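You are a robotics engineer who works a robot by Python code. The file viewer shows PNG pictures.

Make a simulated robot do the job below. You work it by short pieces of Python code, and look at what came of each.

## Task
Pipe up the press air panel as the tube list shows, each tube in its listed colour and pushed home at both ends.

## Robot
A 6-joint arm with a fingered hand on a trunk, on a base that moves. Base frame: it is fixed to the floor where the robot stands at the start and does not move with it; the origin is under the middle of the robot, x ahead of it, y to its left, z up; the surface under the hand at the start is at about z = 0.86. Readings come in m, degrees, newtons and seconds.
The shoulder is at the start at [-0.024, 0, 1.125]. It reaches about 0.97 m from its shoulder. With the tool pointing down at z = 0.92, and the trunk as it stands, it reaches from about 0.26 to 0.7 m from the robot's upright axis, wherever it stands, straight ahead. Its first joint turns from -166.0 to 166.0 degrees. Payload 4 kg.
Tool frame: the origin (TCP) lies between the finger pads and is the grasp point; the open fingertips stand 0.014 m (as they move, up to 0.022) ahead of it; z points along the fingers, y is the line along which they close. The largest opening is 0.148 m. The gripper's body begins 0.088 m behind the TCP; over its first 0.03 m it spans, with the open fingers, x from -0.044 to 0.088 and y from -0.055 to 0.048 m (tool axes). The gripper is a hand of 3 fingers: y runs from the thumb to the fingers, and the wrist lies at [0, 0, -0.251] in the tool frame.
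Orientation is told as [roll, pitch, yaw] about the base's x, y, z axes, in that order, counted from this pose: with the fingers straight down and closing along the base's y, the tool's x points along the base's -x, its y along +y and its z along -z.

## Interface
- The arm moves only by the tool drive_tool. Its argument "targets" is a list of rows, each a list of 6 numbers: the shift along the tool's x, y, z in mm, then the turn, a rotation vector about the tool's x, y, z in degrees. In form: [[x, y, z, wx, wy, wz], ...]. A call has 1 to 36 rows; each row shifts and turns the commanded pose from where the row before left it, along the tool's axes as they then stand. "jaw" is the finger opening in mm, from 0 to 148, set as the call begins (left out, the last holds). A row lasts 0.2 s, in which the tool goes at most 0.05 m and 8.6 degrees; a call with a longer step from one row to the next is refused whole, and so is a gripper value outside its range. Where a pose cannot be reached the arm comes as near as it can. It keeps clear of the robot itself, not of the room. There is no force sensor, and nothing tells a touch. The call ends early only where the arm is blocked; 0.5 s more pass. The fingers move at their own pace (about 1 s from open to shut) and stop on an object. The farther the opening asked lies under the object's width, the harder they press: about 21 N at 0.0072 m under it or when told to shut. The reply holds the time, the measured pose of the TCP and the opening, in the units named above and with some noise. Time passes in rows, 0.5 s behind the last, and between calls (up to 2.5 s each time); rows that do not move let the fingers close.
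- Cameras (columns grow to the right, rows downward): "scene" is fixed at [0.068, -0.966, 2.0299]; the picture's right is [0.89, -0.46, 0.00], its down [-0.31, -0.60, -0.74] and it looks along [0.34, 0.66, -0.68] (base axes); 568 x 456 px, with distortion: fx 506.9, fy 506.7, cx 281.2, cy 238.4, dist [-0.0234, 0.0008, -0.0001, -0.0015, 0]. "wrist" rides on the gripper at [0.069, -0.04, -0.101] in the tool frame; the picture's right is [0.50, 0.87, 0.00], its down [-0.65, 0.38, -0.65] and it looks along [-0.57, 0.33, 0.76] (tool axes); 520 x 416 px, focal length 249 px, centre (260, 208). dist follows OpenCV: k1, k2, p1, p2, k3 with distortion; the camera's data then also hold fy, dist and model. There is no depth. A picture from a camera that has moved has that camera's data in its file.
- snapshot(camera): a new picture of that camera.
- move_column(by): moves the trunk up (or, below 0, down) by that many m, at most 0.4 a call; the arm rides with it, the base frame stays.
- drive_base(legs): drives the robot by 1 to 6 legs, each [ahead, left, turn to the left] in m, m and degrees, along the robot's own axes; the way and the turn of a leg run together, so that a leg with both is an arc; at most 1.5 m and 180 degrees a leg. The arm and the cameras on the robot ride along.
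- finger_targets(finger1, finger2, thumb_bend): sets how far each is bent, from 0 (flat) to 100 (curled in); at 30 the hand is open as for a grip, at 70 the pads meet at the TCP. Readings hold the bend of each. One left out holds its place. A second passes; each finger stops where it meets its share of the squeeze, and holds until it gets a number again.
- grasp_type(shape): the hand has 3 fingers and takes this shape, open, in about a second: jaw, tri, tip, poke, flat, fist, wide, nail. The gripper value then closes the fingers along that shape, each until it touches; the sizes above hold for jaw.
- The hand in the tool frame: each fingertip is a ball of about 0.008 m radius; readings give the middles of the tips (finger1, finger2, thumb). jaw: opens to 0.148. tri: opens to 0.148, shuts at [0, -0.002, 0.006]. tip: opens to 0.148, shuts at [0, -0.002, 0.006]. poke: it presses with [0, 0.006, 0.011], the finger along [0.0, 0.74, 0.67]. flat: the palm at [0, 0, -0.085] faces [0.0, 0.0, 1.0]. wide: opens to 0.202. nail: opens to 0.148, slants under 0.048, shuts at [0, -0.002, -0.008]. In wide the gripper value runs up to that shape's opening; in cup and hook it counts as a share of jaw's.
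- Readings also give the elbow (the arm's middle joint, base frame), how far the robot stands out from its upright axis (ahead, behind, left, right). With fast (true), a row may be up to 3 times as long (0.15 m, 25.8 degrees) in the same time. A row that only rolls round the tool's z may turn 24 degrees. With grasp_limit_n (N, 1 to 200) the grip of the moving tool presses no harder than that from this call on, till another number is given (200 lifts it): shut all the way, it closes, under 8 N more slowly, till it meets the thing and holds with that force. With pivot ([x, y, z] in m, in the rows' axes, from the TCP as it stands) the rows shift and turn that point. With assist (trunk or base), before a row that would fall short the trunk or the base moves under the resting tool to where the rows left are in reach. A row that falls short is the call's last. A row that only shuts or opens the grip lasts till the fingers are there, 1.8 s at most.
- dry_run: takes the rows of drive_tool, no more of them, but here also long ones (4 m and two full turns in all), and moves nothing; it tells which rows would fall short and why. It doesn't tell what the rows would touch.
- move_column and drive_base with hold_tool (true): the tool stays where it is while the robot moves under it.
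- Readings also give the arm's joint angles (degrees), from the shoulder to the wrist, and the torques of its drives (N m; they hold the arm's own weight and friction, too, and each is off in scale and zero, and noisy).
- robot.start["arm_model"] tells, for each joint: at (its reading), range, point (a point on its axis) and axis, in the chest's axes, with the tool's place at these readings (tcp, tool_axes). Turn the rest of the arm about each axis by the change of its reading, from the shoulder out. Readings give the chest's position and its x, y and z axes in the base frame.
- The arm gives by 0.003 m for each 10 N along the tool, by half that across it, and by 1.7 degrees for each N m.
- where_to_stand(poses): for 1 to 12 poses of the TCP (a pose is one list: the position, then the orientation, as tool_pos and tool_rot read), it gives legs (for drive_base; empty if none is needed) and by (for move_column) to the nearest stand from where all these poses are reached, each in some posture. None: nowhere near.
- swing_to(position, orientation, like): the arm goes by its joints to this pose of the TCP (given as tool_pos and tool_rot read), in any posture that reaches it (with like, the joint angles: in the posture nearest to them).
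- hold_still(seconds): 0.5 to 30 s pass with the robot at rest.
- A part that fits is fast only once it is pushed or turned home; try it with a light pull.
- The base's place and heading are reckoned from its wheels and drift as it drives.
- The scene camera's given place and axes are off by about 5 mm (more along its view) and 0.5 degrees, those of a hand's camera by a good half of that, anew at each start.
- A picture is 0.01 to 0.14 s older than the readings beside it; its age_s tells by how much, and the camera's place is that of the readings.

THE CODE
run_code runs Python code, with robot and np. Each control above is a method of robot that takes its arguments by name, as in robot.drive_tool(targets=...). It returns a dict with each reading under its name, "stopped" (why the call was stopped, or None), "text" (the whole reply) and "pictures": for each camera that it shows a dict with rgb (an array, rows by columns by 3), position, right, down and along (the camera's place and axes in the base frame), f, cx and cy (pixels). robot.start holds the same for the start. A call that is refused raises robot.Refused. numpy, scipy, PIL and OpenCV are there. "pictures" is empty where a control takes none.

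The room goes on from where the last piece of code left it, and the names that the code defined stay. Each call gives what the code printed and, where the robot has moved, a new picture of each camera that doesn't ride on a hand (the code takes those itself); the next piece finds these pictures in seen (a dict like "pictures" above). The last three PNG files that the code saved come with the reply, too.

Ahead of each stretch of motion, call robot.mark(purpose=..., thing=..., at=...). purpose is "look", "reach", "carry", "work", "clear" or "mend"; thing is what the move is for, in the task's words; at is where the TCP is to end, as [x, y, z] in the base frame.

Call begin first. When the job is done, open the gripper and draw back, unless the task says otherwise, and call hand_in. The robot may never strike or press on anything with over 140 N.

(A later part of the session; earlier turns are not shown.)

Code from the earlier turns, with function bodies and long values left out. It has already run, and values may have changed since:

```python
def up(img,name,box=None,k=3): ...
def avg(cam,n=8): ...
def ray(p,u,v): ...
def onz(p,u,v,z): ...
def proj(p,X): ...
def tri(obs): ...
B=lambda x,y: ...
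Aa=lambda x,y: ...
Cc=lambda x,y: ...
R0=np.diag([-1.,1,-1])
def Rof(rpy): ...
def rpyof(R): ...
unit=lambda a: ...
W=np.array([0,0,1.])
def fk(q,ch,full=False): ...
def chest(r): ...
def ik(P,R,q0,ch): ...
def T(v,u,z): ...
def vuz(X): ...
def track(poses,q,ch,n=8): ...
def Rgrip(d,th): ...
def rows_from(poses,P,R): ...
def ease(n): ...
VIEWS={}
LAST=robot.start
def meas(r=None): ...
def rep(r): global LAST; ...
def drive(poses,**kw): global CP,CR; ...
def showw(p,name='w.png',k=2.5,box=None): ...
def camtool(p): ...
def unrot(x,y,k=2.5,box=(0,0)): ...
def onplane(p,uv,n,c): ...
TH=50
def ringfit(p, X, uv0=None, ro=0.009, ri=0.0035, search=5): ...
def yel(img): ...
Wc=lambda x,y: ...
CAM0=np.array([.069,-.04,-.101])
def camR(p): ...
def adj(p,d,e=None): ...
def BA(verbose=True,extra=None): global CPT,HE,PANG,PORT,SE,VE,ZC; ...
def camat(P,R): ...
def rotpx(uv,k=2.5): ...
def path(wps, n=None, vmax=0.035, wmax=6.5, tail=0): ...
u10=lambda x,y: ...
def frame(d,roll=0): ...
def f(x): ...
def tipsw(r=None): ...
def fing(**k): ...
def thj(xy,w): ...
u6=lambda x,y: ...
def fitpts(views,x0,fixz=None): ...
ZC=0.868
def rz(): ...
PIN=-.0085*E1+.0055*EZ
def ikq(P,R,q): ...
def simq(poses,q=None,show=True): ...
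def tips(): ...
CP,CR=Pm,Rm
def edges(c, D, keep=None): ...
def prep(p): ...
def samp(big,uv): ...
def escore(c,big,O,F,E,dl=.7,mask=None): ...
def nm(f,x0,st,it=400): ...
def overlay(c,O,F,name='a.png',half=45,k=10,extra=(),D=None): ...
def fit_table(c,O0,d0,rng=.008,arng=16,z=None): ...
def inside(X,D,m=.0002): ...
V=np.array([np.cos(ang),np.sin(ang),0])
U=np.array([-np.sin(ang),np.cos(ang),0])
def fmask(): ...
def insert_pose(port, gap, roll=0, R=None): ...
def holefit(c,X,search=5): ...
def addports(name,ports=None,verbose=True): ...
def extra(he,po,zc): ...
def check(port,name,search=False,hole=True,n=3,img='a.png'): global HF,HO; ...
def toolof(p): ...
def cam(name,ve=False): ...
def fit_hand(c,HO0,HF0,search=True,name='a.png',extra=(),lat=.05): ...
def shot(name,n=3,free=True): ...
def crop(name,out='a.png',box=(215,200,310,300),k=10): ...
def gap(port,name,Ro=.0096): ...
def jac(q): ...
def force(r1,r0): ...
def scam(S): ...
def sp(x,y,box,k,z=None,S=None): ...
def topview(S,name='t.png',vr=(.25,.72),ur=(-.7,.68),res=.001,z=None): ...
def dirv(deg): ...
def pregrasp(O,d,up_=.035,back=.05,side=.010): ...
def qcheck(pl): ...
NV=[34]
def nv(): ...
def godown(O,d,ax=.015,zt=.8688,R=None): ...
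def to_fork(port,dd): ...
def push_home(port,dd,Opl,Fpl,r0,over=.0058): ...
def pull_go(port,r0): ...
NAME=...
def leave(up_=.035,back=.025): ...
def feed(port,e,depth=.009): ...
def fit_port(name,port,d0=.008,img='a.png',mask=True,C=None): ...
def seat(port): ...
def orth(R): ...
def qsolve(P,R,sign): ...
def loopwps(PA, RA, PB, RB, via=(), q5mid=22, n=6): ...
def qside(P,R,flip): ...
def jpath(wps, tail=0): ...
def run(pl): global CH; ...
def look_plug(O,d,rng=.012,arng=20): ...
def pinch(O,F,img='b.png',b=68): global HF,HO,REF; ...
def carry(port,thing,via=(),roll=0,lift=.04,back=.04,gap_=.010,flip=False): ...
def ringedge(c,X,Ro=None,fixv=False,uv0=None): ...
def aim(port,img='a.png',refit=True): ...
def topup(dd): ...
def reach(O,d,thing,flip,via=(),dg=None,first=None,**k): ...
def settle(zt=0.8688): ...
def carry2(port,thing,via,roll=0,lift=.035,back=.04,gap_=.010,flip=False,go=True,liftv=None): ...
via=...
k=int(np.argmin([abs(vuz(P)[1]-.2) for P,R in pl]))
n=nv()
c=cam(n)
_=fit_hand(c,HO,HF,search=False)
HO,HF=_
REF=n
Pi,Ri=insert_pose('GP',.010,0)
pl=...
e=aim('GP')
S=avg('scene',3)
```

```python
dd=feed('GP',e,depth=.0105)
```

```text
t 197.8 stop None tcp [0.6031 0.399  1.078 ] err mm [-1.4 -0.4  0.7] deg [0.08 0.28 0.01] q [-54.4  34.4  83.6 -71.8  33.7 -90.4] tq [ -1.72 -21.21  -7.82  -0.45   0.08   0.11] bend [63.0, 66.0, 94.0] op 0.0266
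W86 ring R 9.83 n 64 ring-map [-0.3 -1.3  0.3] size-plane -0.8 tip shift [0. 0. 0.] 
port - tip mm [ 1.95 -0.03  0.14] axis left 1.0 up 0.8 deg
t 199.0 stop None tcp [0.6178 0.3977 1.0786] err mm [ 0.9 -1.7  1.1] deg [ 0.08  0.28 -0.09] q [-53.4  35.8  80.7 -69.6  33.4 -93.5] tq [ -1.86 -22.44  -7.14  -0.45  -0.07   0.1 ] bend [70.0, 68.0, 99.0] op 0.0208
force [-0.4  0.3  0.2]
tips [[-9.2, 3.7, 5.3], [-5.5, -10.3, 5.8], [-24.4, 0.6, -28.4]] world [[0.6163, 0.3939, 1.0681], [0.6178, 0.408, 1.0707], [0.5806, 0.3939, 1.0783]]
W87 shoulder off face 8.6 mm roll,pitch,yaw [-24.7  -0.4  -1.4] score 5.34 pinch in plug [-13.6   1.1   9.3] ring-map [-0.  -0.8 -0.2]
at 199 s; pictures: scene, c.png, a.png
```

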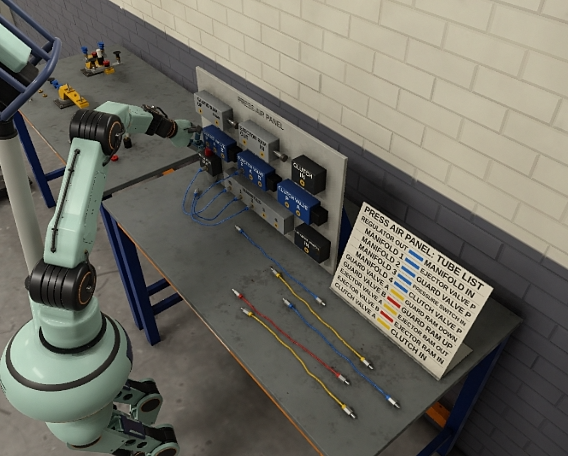

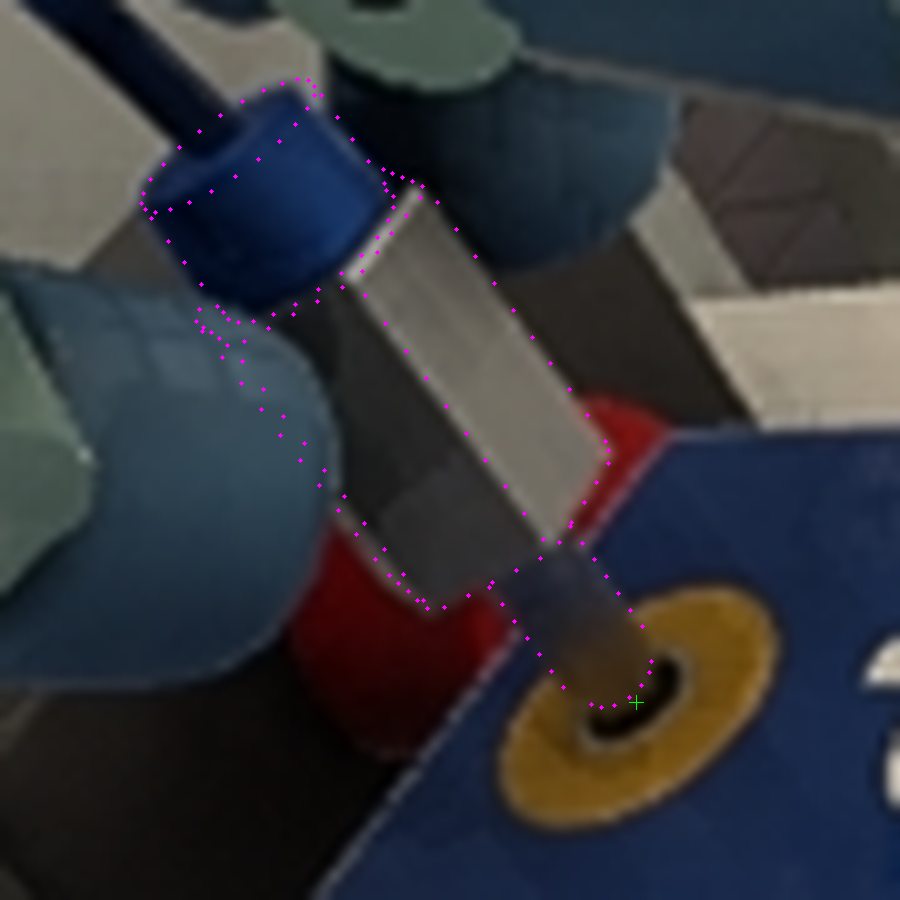

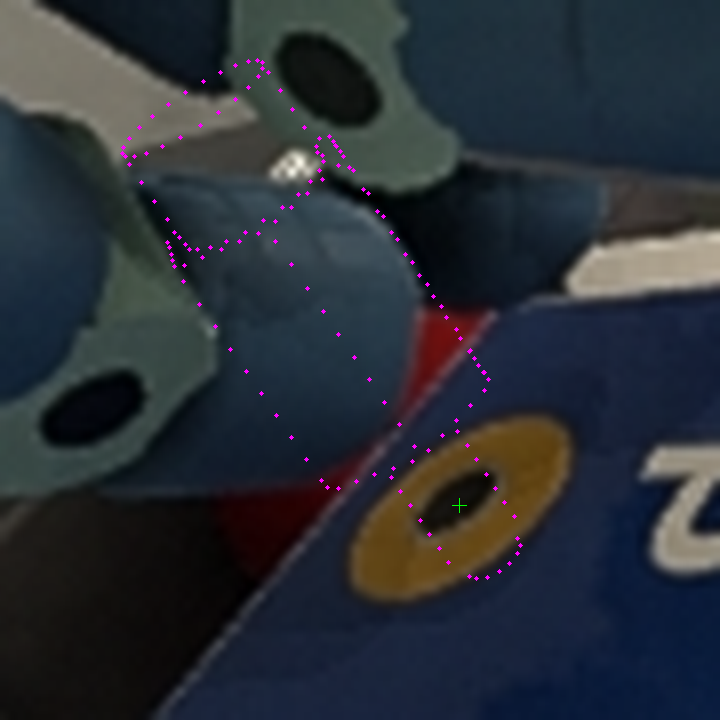

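```python
n=nv();shot(n);showw(cam(n),k=2)
S=avg('scene',6);up(S['rgb'],'s.png',(130,110,300,300),5);topview(S,vr=(.25,.72),ur=(-.2,.68),res=.0007)
```

```text
at 200 s; pictures: w.png, s.png, t.png
```

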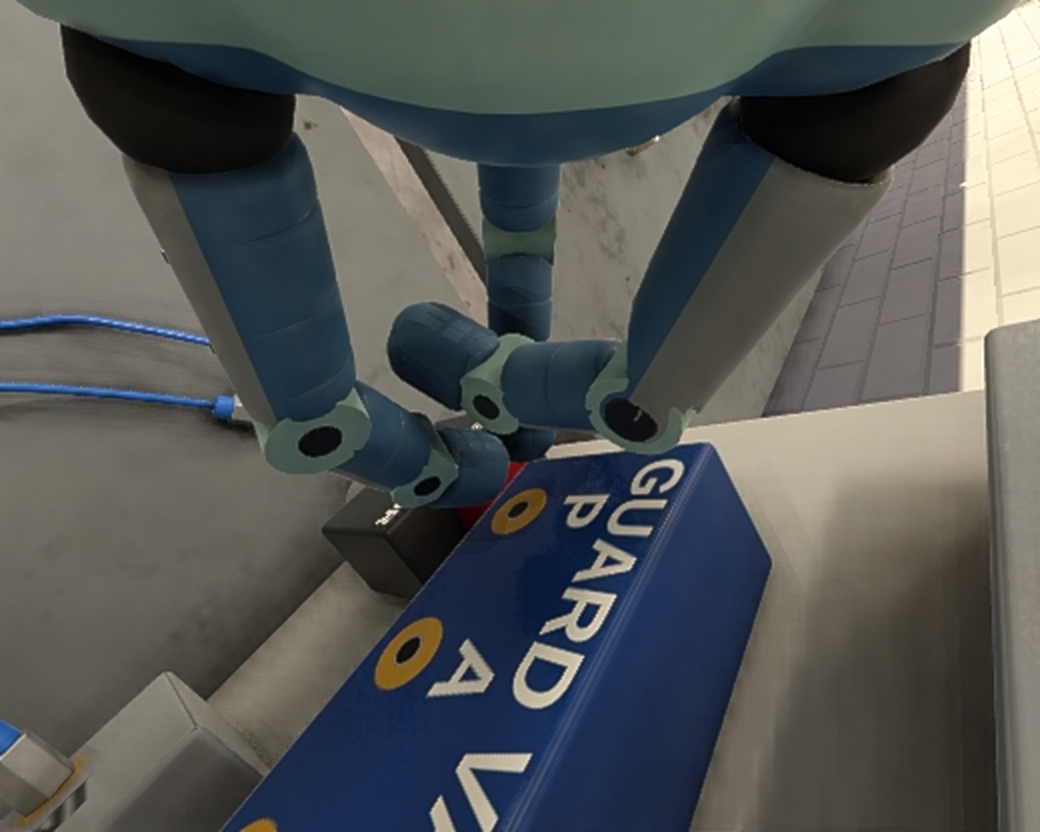

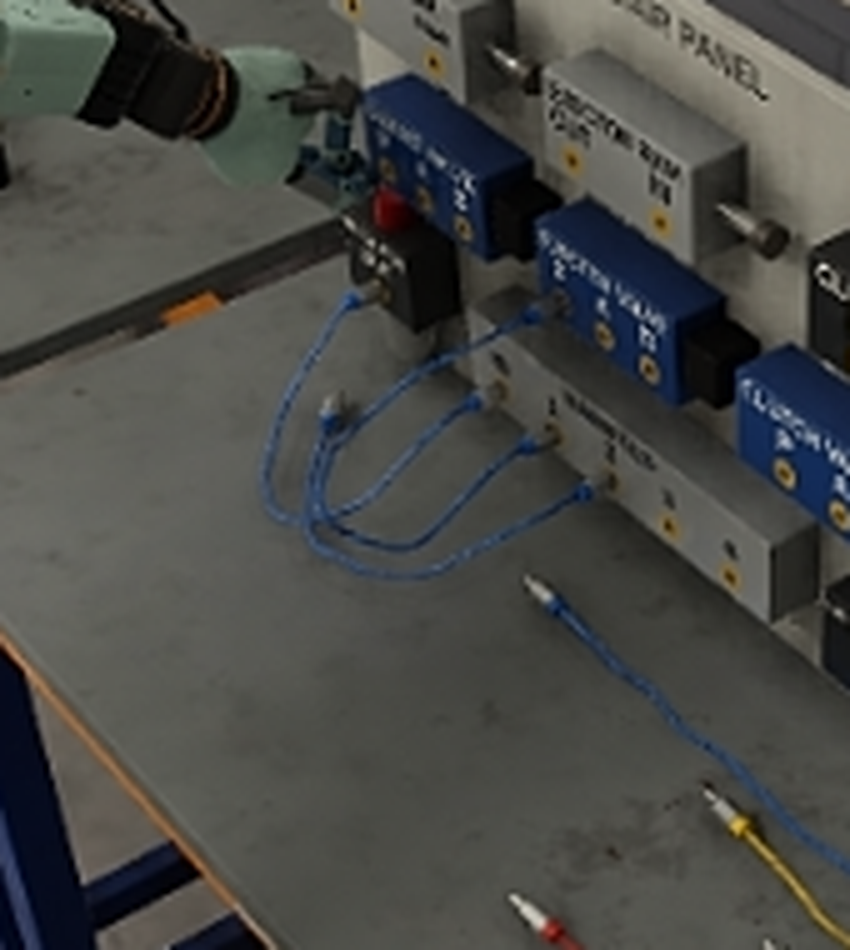

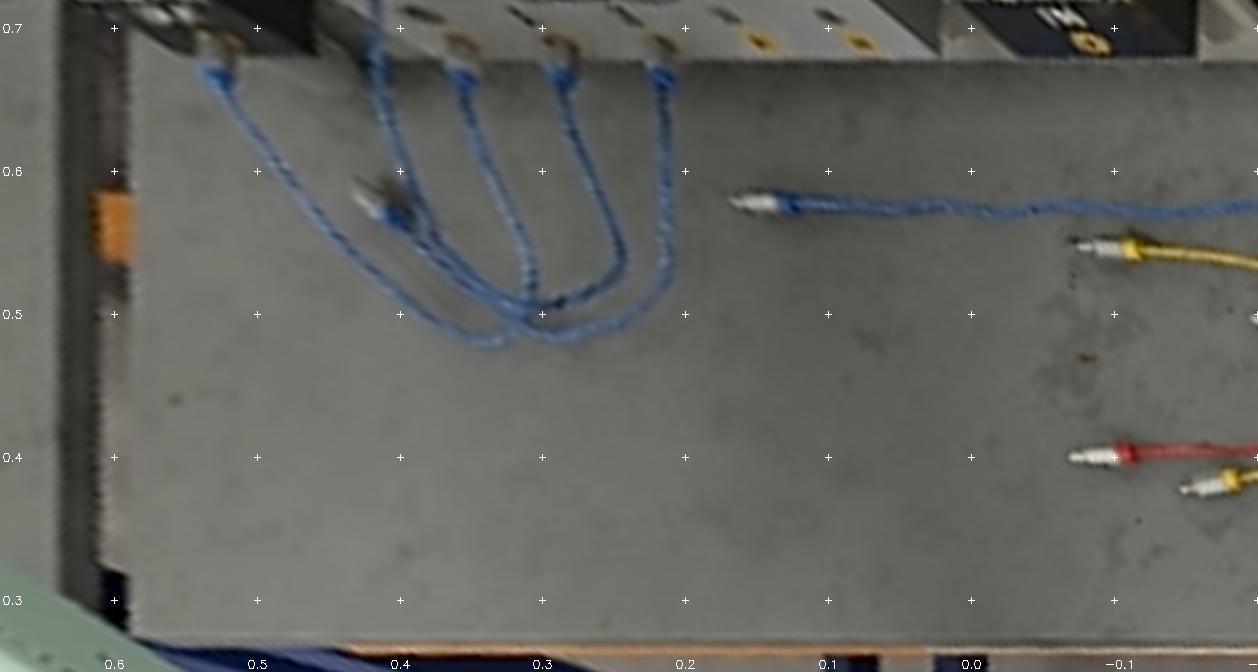

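```python
for n,p in (('W26','MI'),('W27','MI'),('W41','RO'),('W42','RO'),('W50','M1'),('W51','M1'),('W59','EP'),('W60','EP'),('W72','M2'),('W73','M2')):
    try:
        fit_port(n,p,img=None,mask=n in('W26','W41','W50','W59','W72'))
    except Exception as ex: print(n,ex)
for a,b in(('W25','W26'),('W40','W41'),('W49','W50'),('W58','W59'),('W71','W72'),('W86','W87')):
    print(a,b,'cmd',np.round(vuz(VIEWS[b]['cmd'][0]-VIEWS[a]['cmd'][0])*1000,1),'force',np.round(force(VIEWS[b]['r'],VIEWS[a]['r']),1))
for n in('W25','W40','W49','W58','W71','W86'):
    c=cam(n);P,R=c['T']
    print(n,end=' ');fit_hand(c,HO,HF,name=None)
```

```text
W26 shoulder off face 7.5 mm roll,pitch,yaw [35.4 -3.9 -1.3] score 6.38 pinch in plug [-10.7  -0.9   7.8] ring-map [-0.   0.9 -1.1]
W27 shoulder off face 6.9 mm roll,pitch,yaw [-1.2 -4.2 -1. ] score 5.89 pinch in plug [-13.7  -0.4   1.7] ring-map [-0.   0.   0.4]
W41 shoulder off face 9.8 mm roll,pitch,yaw [7.4 1.2 0.4] score 7.56 pinch in plug [-15.1  -0.5   3.8] ring-map [-0.  -0.2 -0.2]
W42 shoulder off face 6.4 mm roll,pitch,yaw [ 7.1 -3.9 -1.1] score 6.10 pinch in plug [-17.2  -1.7   1.7] ring-map [-0.   0.1 -0.8]
W50 shoulder off face 6.3 mm roll,pitch,yaw [12.3 -3.1  0.7] score 6.48 pinch in plug [-14.6  -0.5   7.6] ring-map [-0.  -0.9  0.9]
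W51 shoulder off face 6.5 mm roll,pitch,yaw [10.5 -3.8  0.2] score 6.15 pinch in plug [-17.4  -2.3   7.1] ring-map [-0.   0.8 -0.7]
W59 shoulder off face 9.3 mm roll,pitch,yaw [17.5 -0.6 -0.2] score 7.34 pinch in plug [-18.2  -2.    8. ] ring-map [-0.   0.7 -1. ]
W60 shoulder off face 6.6 mm roll,pitch,yaw [17.7 -5.  -2.4] score 6.71 pinch in plug [-17.6  -2.1   7.5] ring-map [-0.   0.2 -0.4]
W72 shoulder off face 6.8 mm roll,pitch,yaw [-25.7  -1.1  -0.7] score 6.09 pinch in plug [-16.5  -1.8   2.1] ring-map [-0.   0.5  1. ]
W73 shoulder off face 6.4 mm roll,pitch,yaw [32.  -3.4 -2.6] score 6.16 pinch in plug [-17.3  -0.4   3.5] ring-map [-0.   1.3  0.2]
W25 W26 cmd [13.5  0.   0. ] force [ 5.4  0.8 -3.3]
W40 W41 cmd [7.5 0.5 0.3] force [ 2.2 -0.3  0.6]
W49 W50 cmd [11.8 -0.3 -0. ] force [ 4.9 -0.9 -3.1]
W58 W59 cmd [ 9.6 -0.5 -0.1] force [ 1.5 -0.5  1.1]
W71 W72 cmd [11.6 -0.4 -0.1] force [ 4.7  0.1 -0.9]
W86 W87 cmd [12.4 -0.   0.1] force [-0.4  0.3  0.2]
W25 held: score 4.84 pitch up 3.9 yaw left -14.5 roll 16.4; pinch in plug frame [-19.    0.2   8.2] tip(tool) [11.4  5.8 36.5] spread [0.9, 0.6, 1.4, 2.5]
W40 held: score 5.71 pitch up 6.6 yaw left -13.4 roll 21.0; pinch in plug frame [-17.2   1.4   9.1] tip(tool) [ 9.6  4.9 35.4] spread [1.7, 1.6, 2.2, 1.8]
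W49 held: score 6.44 pitch up 5.7 yaw left -4.6 roll 10.8; pinch in plug frame [-15.9   0.8   4.2] tip(tool) [10.2  3.  32. ] spread [0.4, 0.8, 0.5, 0.6]
W58 held: score 5.59 pitch up 8.9 yaw left -12.4 roll 15.9; pinch in plug frame [-20.1   0.6  11.2] tip(tool) [11.2  5.4 37.6] spread [2.3, 2.1, 1.9, 5.5]
W71 held: score 6.22 pitch up 4.2 yaw left -4.3 roll 16.0; pinch in plug frame [-16.1  -0.1   1.8] tip(tool) [11.3  3.3 31.3] spread [0.2, 0.5, 0.1, 0.7]
W86 held: score 7.77 pitch up 9.6 yaw left -9.2 roll 24.8; pinch in plug frame [-19.    0.9   7.3] tip(tool) [11.   4.  34.9] spread [1.2, 1.8, 2.3, 0.4]
at 200 s; pictures: none, as the robot has not moved
```

```python
c=cam('W88' if 'W88' in VIEWS else 'W%d'%NV[0])
def ontable(c,px,z=ZC,flipped=True,k=2):
    x,y=px[0]/k,px[1]/k
    if flipped: x,y=519-x+.25,415-y+.25
    r=c['along']+(x-c['cx'])/c['f']*c['right']+(y-c['cy'])/c['f']*c['down'];return c['position']+r*(z-c['position'][2])/r[2]
a=ontable(c,(224,406));b=ontable(c,(160,398));print(vuz(a),vuz(b),np.degrees(np.arctan2(*vuz(a-b)[[1,0]])))
d=dirv(50);O=a+.024*d;print(vuz(O))
Pn,Rn=pregrasp(O,d)
for fl in(False,True): print(fl,np.round(qside(Pn,Rn,fl)),np.round(qside(O-.015*d-Rn@PIN,Rn,fl)))
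```

```text
[0.5674 0.4061 0.8677] [0.5475 0.3853 0.8677] 46.242833736236676
[0.5829 0.4245 0.8677]
False [-38.  40.   0. 104. 136.  23.  21.] [-40.  49.   0.  94. 138.  20.  22.]
True [ -38.   40.    0.  104.  -44.  -23. -159.] [ -40.   49.    0.   94.  -42.  -20. -158.]
at 200 s; pictures: none, as the robot has not moved
```

```python
d=dirv(47);O=a+.024*d
Pn,Rn=pregrasp(O,d,up_=.032,back=.045,side=.010)
print('camera at grasp',vuz(O-.015*d-Rn@PIN+Rn@CAM0),'wrist',vuz(O-.015*d-Rn@PIN-.251*Rn[:,2]))
robot.mark(purpose='mend',thing='blue tube, second end (slipped out)',at=[float(x) for x in O-.014*d+.013*W])
fing(finger1=63,finger2=63)
pl,QQ=jpath([(CP-.05*V-.005*U,CR,2,False),(T(.535,.372,1.0),None,1,None),(Pn+.03*W,Rn,1,True),(Pn,Rn,2,True)])
run(pl)
O,F=look_plug(O,d)
S=avg('scene',3);up(S['rgb'],'s.png',(130,110,300,300),5)
```

```text
camera at grasp [0.5897 0.3288 0.9733] wrist [0.4433 0.273  1.0391]
t 201.1 stop None tcp [0.6179 0.3979 1.0788] err mm [ 1.  -1.5  1.3] deg [0.08 0.28 0.01] q [-53.5  35.8  80.7 -69.7  33.4 -93.4] tq [ -2.07 -22.05  -7.27  -0.41   0.05   0.09] bend [63.0, 63.0, 95.0] op 0.0269
tips [[-9.6, 18.4, 6.6], [-10.3, -18.1, 5.9], [-24.7, -0.2, -28.7]] world [[0.6183, 0.3795, 1.0672], [0.6142, 0.4158, 1.0672], [0.5801, 0.3948, 1.0785]]
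rows 14 q min [ -56.   28.   84.  -76.  -22. -164.] max [-39.  41. 105. -35.  34. -86.] end [ -39.   41.  104.  -35.  -22. -164.] pitch [40. 43. 49. 43. 40.]
t 204.3 stop None tcp [0.5518 0.375  0.9103] err mm [0.1 0.4 0.6] deg [-0.14 -0.01  0.21] q [ -39.1   40.8  104.   -35.2  -21.6 -163.9] tq [ -1.34 -21.04  -5.41   0.22  -0.8    0.06] bend [63.0, 63.0, 96.0] op 0.0258
plug [0.5835 0.4218 0.8677] dir 44.5 roll -3.9 score 6.68
at 204 s; pictures: scene, w.png, a.png, s.png
```

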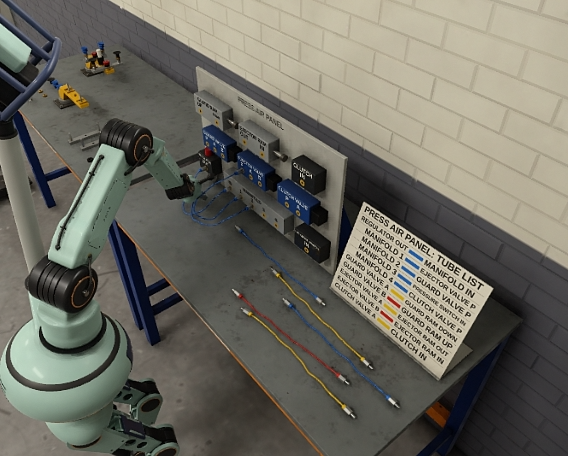

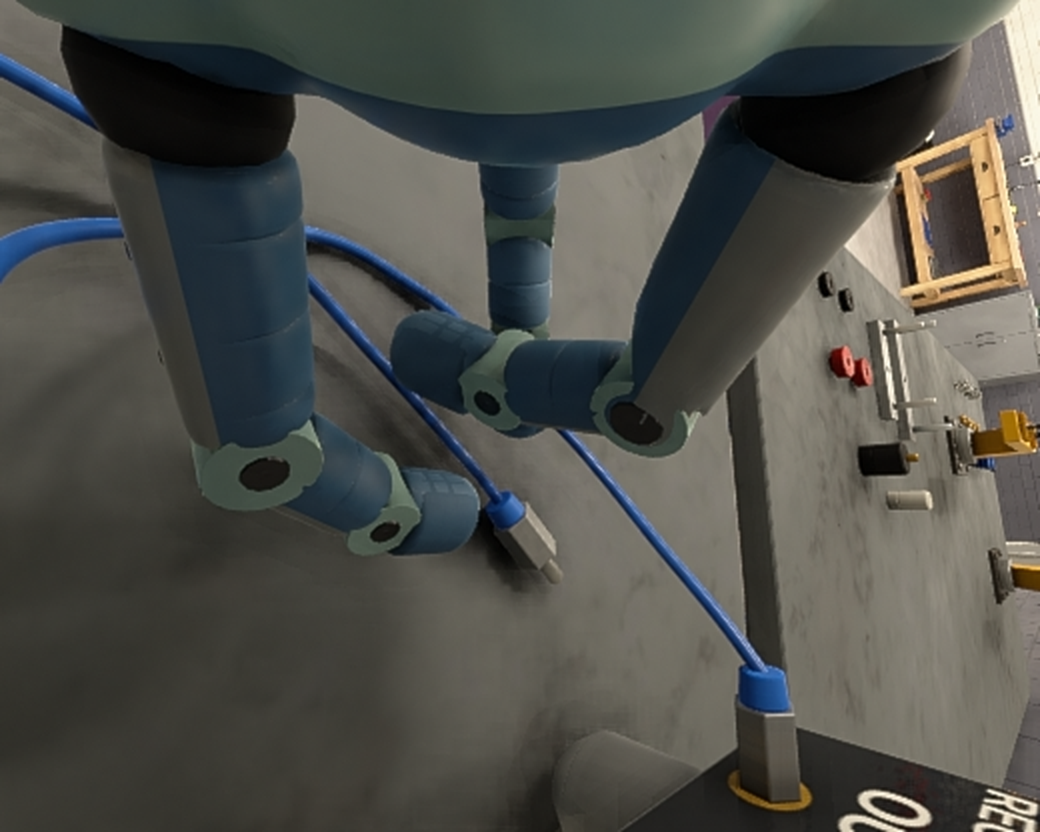

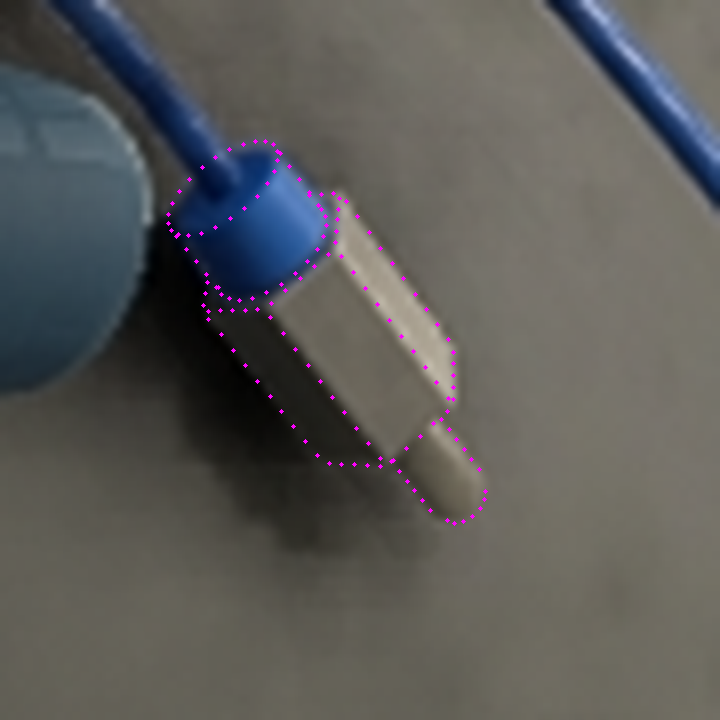

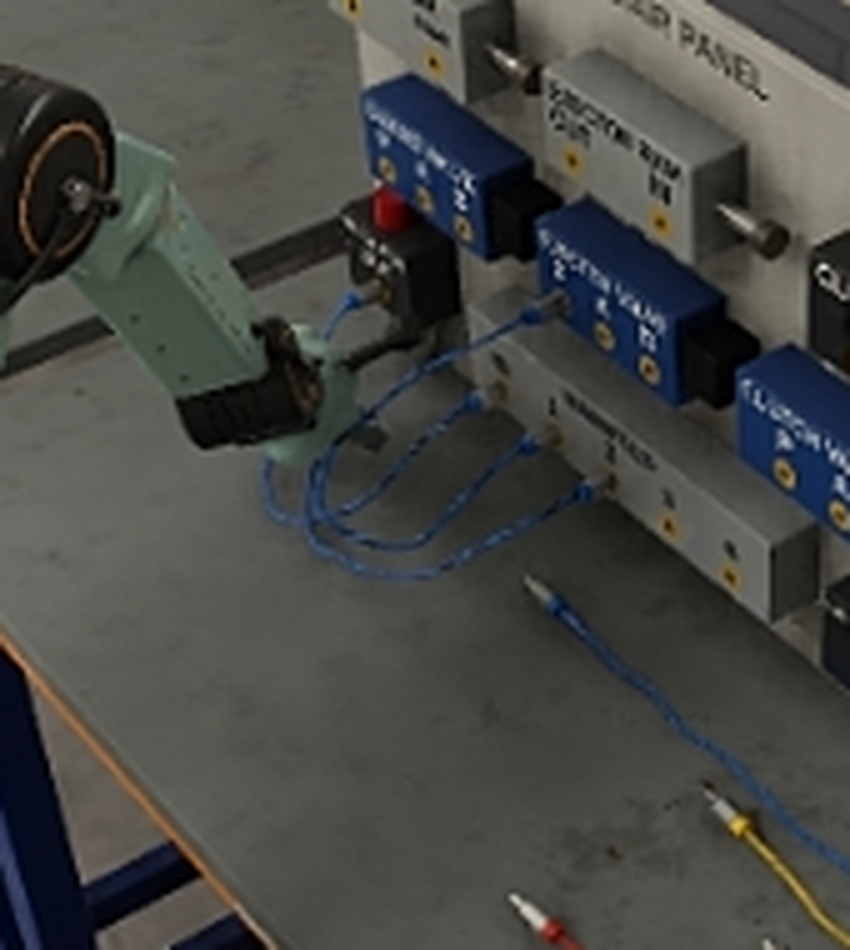

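```python
def grab(O,F,R=None,ax=.0135,slide=0,hi=.8815,zt=.8684,img='b.png'):
    d=F[:,0];R=Rgrip(d,TH) if R is None else R;Pg=O-ax*d-R@PIN;Pg[2]=hi
    drive(path([(Pg+(.004 if slide else .012)*W-(slide or .002)*d,R,1.5),(Pg,R,2)]))
    print('open',np.round((tipsw()[:2]-O)@frame(d)*1000,1).tolist());z1=meas()[0][2]
    fing(finger1=65,finger2=65)
    t=np.mean(LAST['fingertips'][:2],0);z=np.mean([z1,meas()[0][2],CP[2]+.0012])+(CR@t)[2];dz=min(0,max(-.005,zt-z));print('tips z',round(z,4),'sink',round(dz*1000,1))
    drive([(CP+.65*dz*W,CR),(CP+dz*W,CR)]);print('settled',np.round((tipsw()[:2]-O)@frame(d)*1000,1).tolist())
    pinch(O,F,img)
grab(O,F,slide=.025)
showw(cam(REF),k=2)
```

```text
t 205.7 stop None tcp [0.5743 0.4121 0.8819] err mm [-0.5 -1.1  0.4] deg [-0.07  0.21 -0.01] q [ -42.2   47.8   95.   -25.6  -18.4 -168.9] tq [ -2.02 -23.01  -4.95   0.21  -0.81   0.06] bend [63.0, 63.0, 96.0] op 0.0258
open [[-14.5, -18.8, 2.6], [-15.5, 17.7, 2.6]]
t 206.5 stop None tcp [0.5743 0.4119 0.8819] err mm [-0.4 -1.3  0.4] deg [ 0.07  0.21 -0.01] q [ -42.2   47.8   95.   -25.5  -18.4 -169.1] tq [ -1.7  -22.89  -5.43   0.14  -0.75   0.09] bend [65.0, 65.0, 96.0] op 0.0251
tips [[-9.2, 14.4, 6.1], [-8.9, -14.7, 5.6], [-24.6, 0.3, -26.5]] world [[0.5835, 0.4008, 0.8709], [0.563, 0.4214, 0.8715], [0.5488, 0.3864, 0.8802]]
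tips z 0.8715 sink -3.1
t 207.1 stop None tcp [0.5748 0.4114 0.8803] err mm [ 0.1 -1.8  1.9] deg [-0.21  0.21 -0.01] q [ -42.2   48.    95.   -25.4  -18.6 -169.3] tq [ -1.68 -22.61  -5.17   0.2   -0.73   0.04] bend [65.0, 65.0, 96.0] op 0.0252
settled [[-14.8, -15.7, 1.6], [-15.0, 13.4, 2.2]]
t 208.2 stop None tcp [0.5749 0.4113 0.8806] err mm [ 0.1 -1.9  2.2] deg [-0.07  0.07  0.09] q [ -42.1   48.    95.   -25.3  -18.6 -169.3] tq [ -2.07 -22.44  -5.33   0.09  -0.64   0.1 ] bend [66.0, 65.0, 95.0] op 0.0277
tips [[-5.4, 13.0, 8.8], [-6.5, -12.7, 9.1], [-24.6, 0.3, -26.5]] world [[0.5864, 0.4043, 0.8708], [0.568, 0.4223, 0.8698], [0.5494, 0.3857, 0.8789]]
tip distance 25.7
held: score 7.06 pitch up 0.8 yaw left -1.8 roll 2.6; pinch in plug frame [-15.9  -0.3   3.4] tip(tool) [10.9  0.7 33.6] spread [0.1, 0.1, 0.2, 8.1]
at 208 s; pictures: scene, b.png, w.png
```

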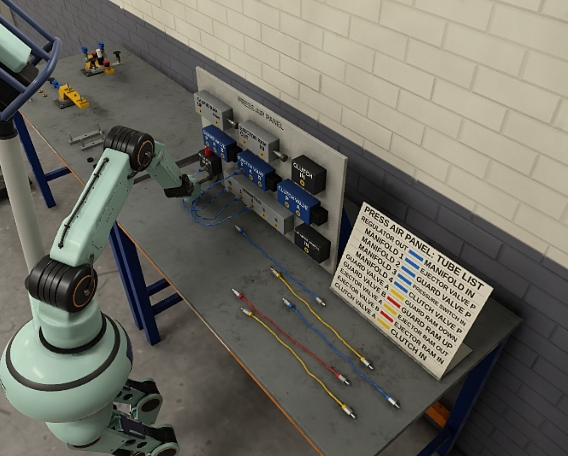

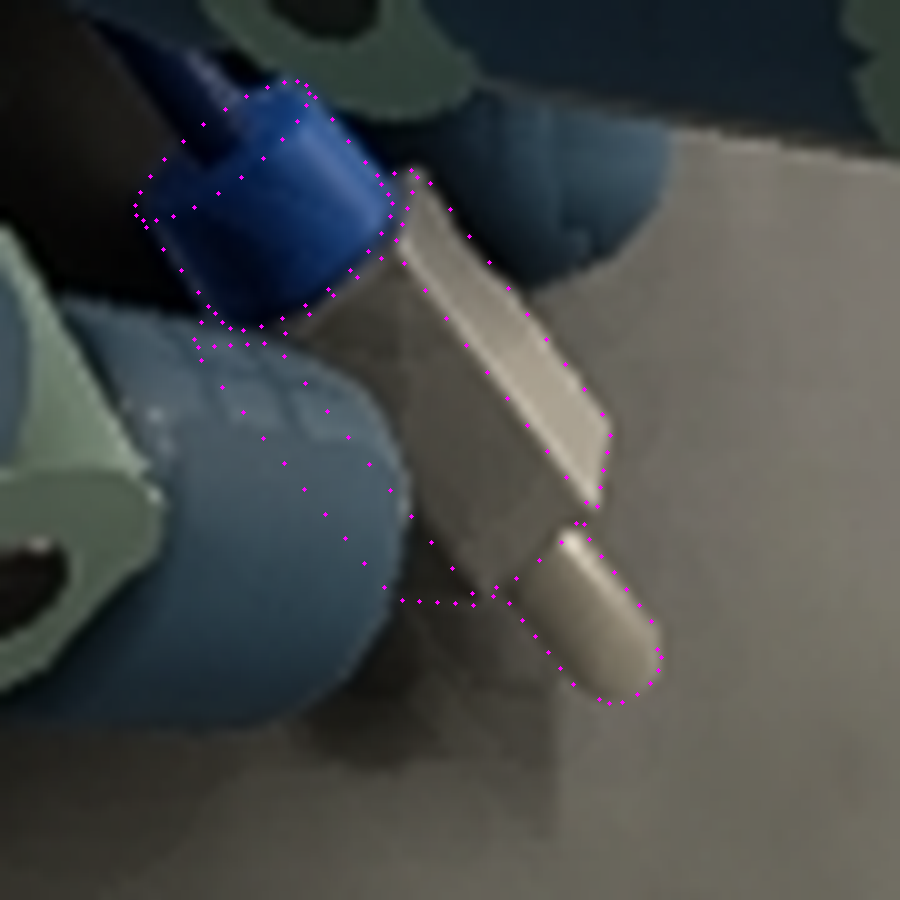

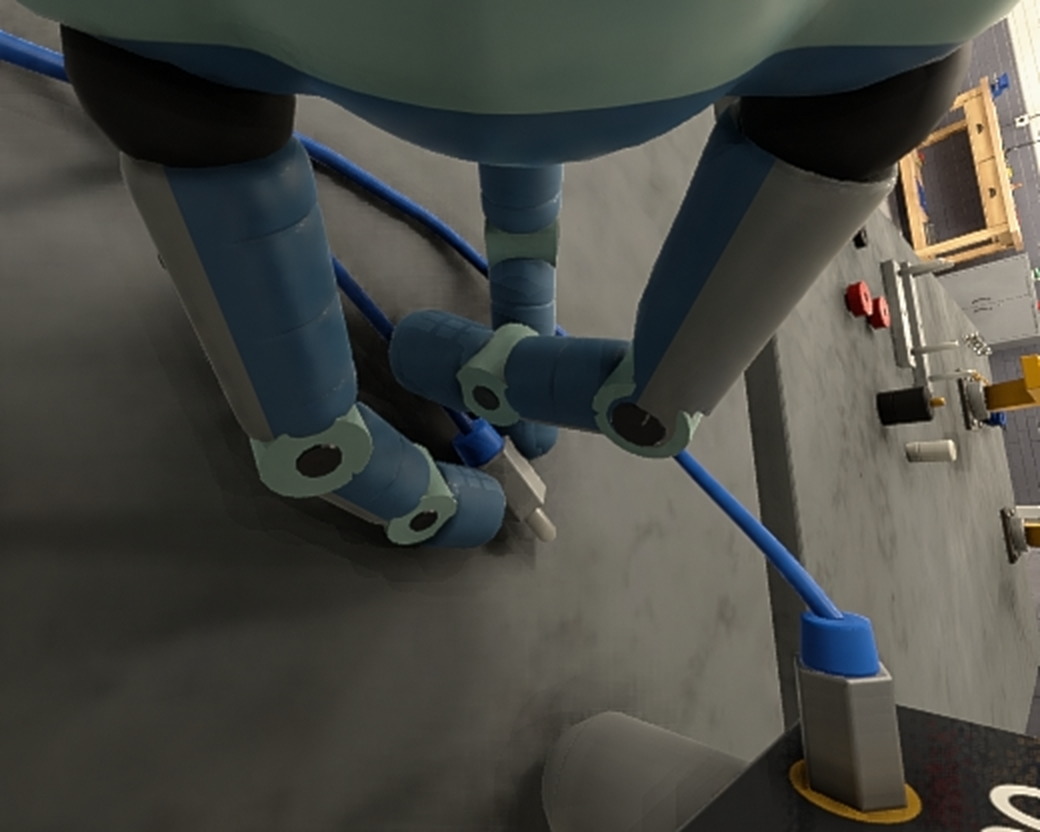

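```python
d=F[:,0]
e=carry2('GP','blue tube, second end',[T(.535,.372,.96),T(.535,.39,1.04)],liftv=-.045*d+.018*W-.004*np.cross(W,d))
S=avg('scene',3);up(S['rgb'],'s.png',(130,110,300,300),5)
```

```text
rows 15 q min [ -58.   29.   83.  -74.  -21. -171.] max [-41.  47. 105. -24.  38. -84.] end [-56.  35.  83. -71.  37. -89.] pitch [40. 43. 52. 45. 41.]
Traceback (most recent call last):
  File "code109", line 2, in <module>
    e=carry2('GP','blue tube, second end',[T(.535,.372,.96),T(.535,.39,1.04)],liftv=-.045*d+.018*W-.004*np.cross(W,d))
  File "code99", line 4, in carry2
    assert np.abs(QQ[:,3]).max()<160 and np.abs(QQ[:,5]).max()<170
           ^^^^^^^^^^^^^^^^^^^^^^^^^^^^^^^^^^^^^^^^^^^^^^^^^^^^^^^
AssertionError
at 208 s; pictures: none, as the robot has not moved
```

```python
print(robot.start['arm_model']['range'])
l=np.cross(W,d);Pi,Ri=insert_pose('GP',.010,0)
pl,QQ=jpath([(CP-.045*d+.018*W-.004*l,Rgrip(dirv(41),TH),2,True),(T(.535,.372,.96),None,1,None),(T(.535,.39,1.04),None,1,None),(Pi-.04*V,Ri,1,False),(Pi,Ri,2.5,False)],tail=1)
print(np.round(QQ[:6]))
pl,QQ=jpath([(CP-.045*d+.018*W-.004*l,Rgrip(dirv(48),TH),2,True),(T(.535,.372,.96),None,1,None),(T(.535,.39,1.04),None,1,None),(Pi-.04*V,Ri,1,False),(Pi,Ri,2.5,False)],tail=1)
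print(np.round(QQ[:6]))
```

```text
[[-164.0, 164.0], [-84.0, 118.0], [0.0, 0.0], [2.0, 147.0], [-164.0, 164.0], [-115.0, 115.0], [-172.0, 172.0]]
rows 15 q min [ -58.   29.   83.  -73.  -21. -175.] max [-42.  47. 105. -17.  38. -84.] end [-56.  35.  83. -71.  37. -89.] pitch [40. 43. 52. 45. 41.]
[[ -42.   47.   98.  -22.  -20. -172.]
 [ -42.   45.  101.  -19.  -21. -175.]
 [ -42.   42.  104.  -17.  -21. -174.]
 [ -42.   39.  105.  -21.  -16. -168.]
 [ -43.   35.  104.  -29.   -8. -155.]
 [ -45.   32.  102.  -38.    1. -141.]]
rows 16 q min [ -58.   29.   83.  -73.  -21. -169.] max [-40.  47. 104. -27.  38. -84.] end [-56.  35.  83. -71.  37. -89.] pitch [40. 43. 51. 47. 41. 41.]
[[ -42.   47.   97.  -27.  -20. -169.]
 [ -41.   45.  100.  -30.  -21. -168.]
 [ -40.   43.  103.  -33.  -21. -165.]
 [ -40.   40.  104.  -37.  -18. -159.]
 [ -42.   36.  104.  -42.  -10. -149.]
 [ -44.   33.  103.  -48.   -2. -138.]]
at 208 s; pictures: none, as the robot has not moved
```

```python
robot.mark(purpose='carry',thing='blue tube, second end to '+NAME['GP'],at=[float(x) for x in Pi])
run(pl);tips();e=aim('GP')
S=avg('scene',3);up(S['rgb'],'s.png',(130,110,300,300),5)
```

```text
t 211.8 stop None tcp [0.5959 0.399  1.0755] err mm [-0.4 -1.9  1.2] deg [-0.12  0.24  0.19] q [-55.6  34.9  82.8 -70.1  37.1 -89.5] tq [ -2.32 -21.43  -7.29  -0.54   0.     0.11] bend [66.0, 65.0, 93.0] op 0.0269
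tips [[-6.7, 12.0, 7.8], [-7.4, -13.7, 9.1], [-24.6, 0.3, -26.5]] world [[0.5978, 0.3871, 1.0653], [0.5974, 0.4128, 1.0639], [0.5598, 0.3974, 1.0743]]
held: score 7.24 pitch up 0.6 yaw left -1.2 roll 1.2; pinch in plug frame [-16.5   0.1   3.9] tip(tool) [ 9.7 -0.2 34. ] spread []
W91 ring R 9.78 n 72 ring-map [-0.1 -0.9 -0.6] size-plane -0.4 tip shift [-0.6  0.9 -1.1] 
port - tip mm [10.94 -1.14  0.21] axis left 0.8 up -0.3 deg
at 212 s; pictures: scene, a.png, s.png
```

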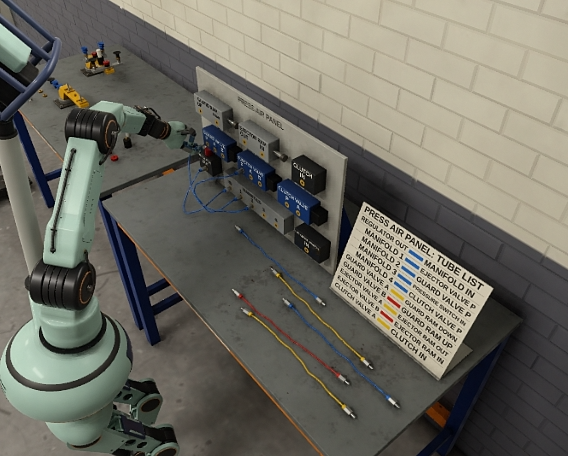

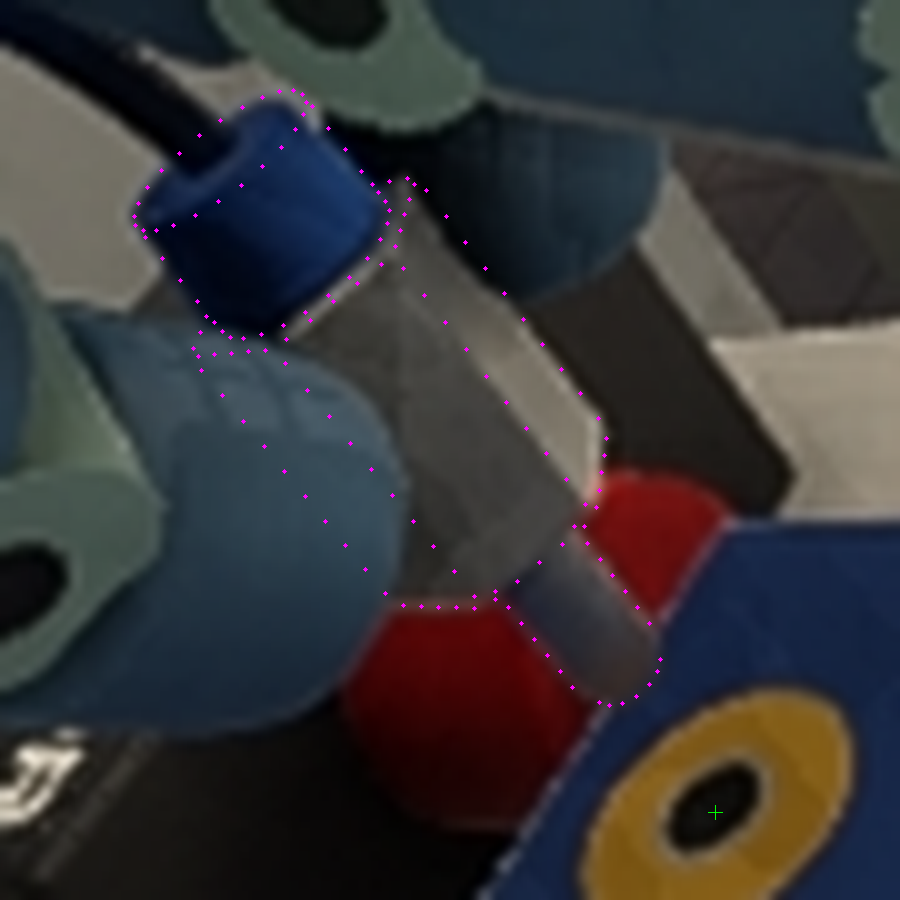

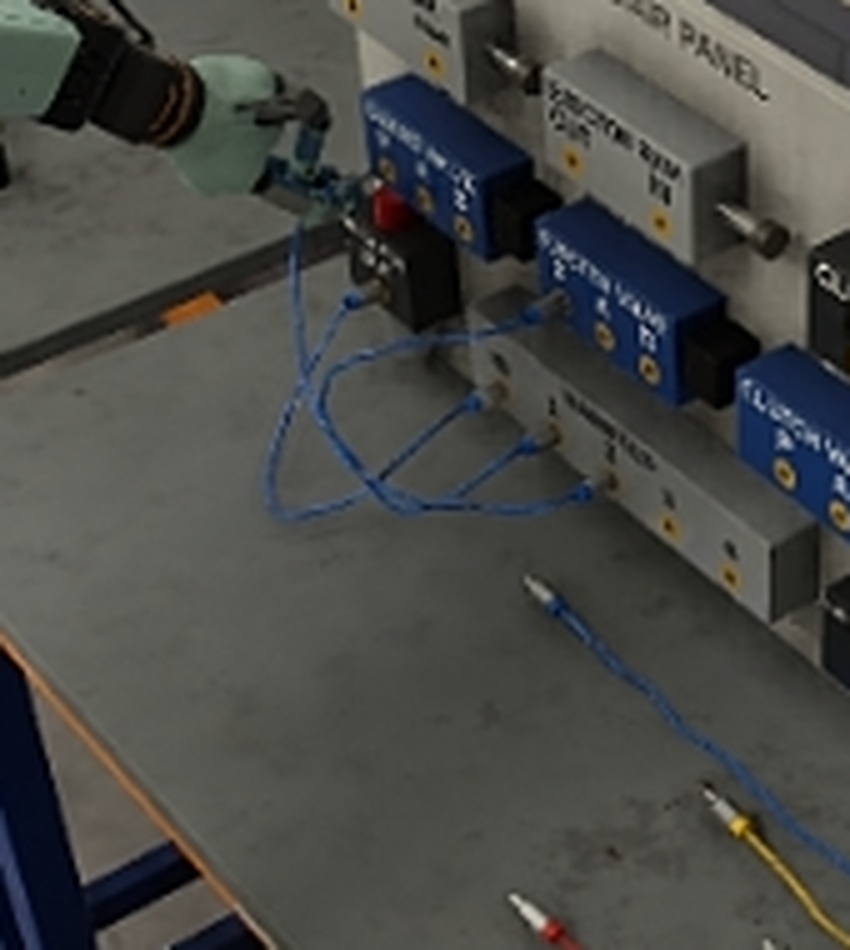

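```python
def start_in(port,e,dep=.003):
    global R0
    robot.mark(purpose='work',thing='push the tube home in '+NAME[port],at=[float(x) for x in CP+e+.009*V])
    lat=e-(e@V)*V;g=e@V-.0012
    r=drive([(CP+lat+k*g*V,CR) for k in(.5,.85,1)]);R0=r
    e=aim(port,'c.png',refit=False);lat=e-(e@V)*V;assert np.linalg.norm(lat)<.004
    g=e@V+dep
    r=drive([(CP+lat+k*V,CR) for k in(g*.4,g)]);print('force',np.round(force(r,R0),1));tips()
    return aim(port,'b.png',refit=False)
e=start_in('GP',e)
crop('W%d'%NV[0],'a.png',box=(250,240,300,290),k=16)
```

```text
t 212.8 stop None tcp [0.6045 0.3999 1.0756] err mm [-1.5  0.2  1.1] deg [-0.12  0.24  0.19] q [-55.   35.8  80.9 -68.9  37.  -91.4] tq [ -2.05 -21.45  -7.54  -0.52  -0.04   0.14] bend [66.0, 65.0, 96.0] op 0.0265
Traceback (most recent call last):
  File "code63", line 4, in aim
    n=nv();shot(n);c=cam(n);P,R=c['T'];Ro=Ro or (.00972 if port in('RO','PS','CI') else RO_)
           ~~~~^^^
  File "code44", line 7, in shot
    L=[p['raw'],meas()]+([p['cmd']] if free else []);P=np.mean([x[0] for x in L],0);R=Rot.from_matrix([x[1] for x in L]).mean().as_matrix();Rc=R@CAMR
                ~~~~^^
  File "code8", line 5, in meas
    r=r or LAST;return np.array(r['tool_pos']),Rof(r['tool_rot'])
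                                               ~~~^^^^^^^^^^^^^^^
  File "code5", line 5, in Rof
    def Rof(rpy): return Rot.from_euler('xyz',rpy,degrees=True).as_matrix()@R0
                         ~~~~~~~~~~~~~~~~~~~~~~~~~~~~~~~~~~~~~~~~~~~~~~~~~~^~~
ValueError: matmul: Input operand 1 does not have enough dimensions (has 0, gufunc core with signature (n?,k),(k,m?)->(n?,m?) requires 1)
at 213 s; pictures: scene
```

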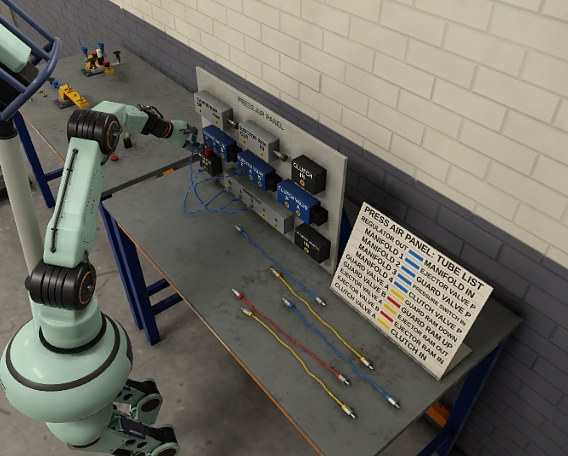

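```python
RFREE=R0;R0=np.diag([-1.,1,-1]);rep(LAST)
def start_in(port,e,dep=.003,first=True):
    global RFREE
    if first:
        robot.mark(purpose='work',thing='push the tube home in '+NAME[port],at=[float(x) for x in CP+e+.009*V])
        lat=e-(e@V)*V;g=e@V-.0012
        RFREE=drive([(CP+lat+k*g*V,CR) for k in(.5,.85,1)])
    e=aim(port,'c.png',refit=False);lat=e-(e@V)*V;assert np.linalg.norm(lat)<.004
    g=e@V+dep
    r=drive([(CP+lat+k*V,CR) for k in(g*.4,g)]);print('force',np.round(force(r,RFREE),1));tips()
    return aim(port,'b.png',refit=False)
e=start_in('GP',e,first=False)
crop('W%d'%NV[0],'a.png',box=(250,240,300,290),k=16)
```

```text
t 212.8 stop None tcp [0.6045 0.3999 1.0756] err mm [-1.5  0.2  1.1] deg [-0.12  0.24  0.19] q [-55.   35.8  80.9 -68.9  37.  -91.4] tq [ -2.05 -21.45  -7.54  -0.52  -0.04   0.14] bend [66.0, 65.0, 96.0] op 0.0265
W93 ring R 9.86 n 69 ring-map [-0.4 -0.9 -1. ] size-plane -1.0 tip shift [0. 0. 0.] 
port - tip mm [ 2.13 -1.23 -0.89] axis left 0.7 up -0.3 deg
t 213.7 stop None tcp [0.6096 0.3989 1.0752] err mm [-1.6  0.4  1.6] deg [-0.12  0.24  0.19] q [-54.6  36.4  80.  -68.4  36.8 -92.2] tq [ -1.42 -22.14  -8.25  -0.54  -0.06   0.04] bend [66.0, 65.0, 96.0] op 0.0267
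force [ 1.  -0.   0.2]
tips [[-6.7, 12.0, 7.8], [-7.4, -13.7, 9.1], [-24.6, 0.3, -26.5]] world [[0.6115, 0.387, 1.065], [0.6111, 0.4127, 1.0636], [0.5735, 0.3974, 1.074]]
W94 ring R 9.83 n 64 ring-map [-0.3 -1.4 -0.2] size-plane -0.7 tip shift [0. 0. 0.] 
port - tip mm [-3.62 -0.81  1.04] axis left 0.8 up -0.3 deg
at 214 s; pictures: scene, c.png, b.png, a.png
```

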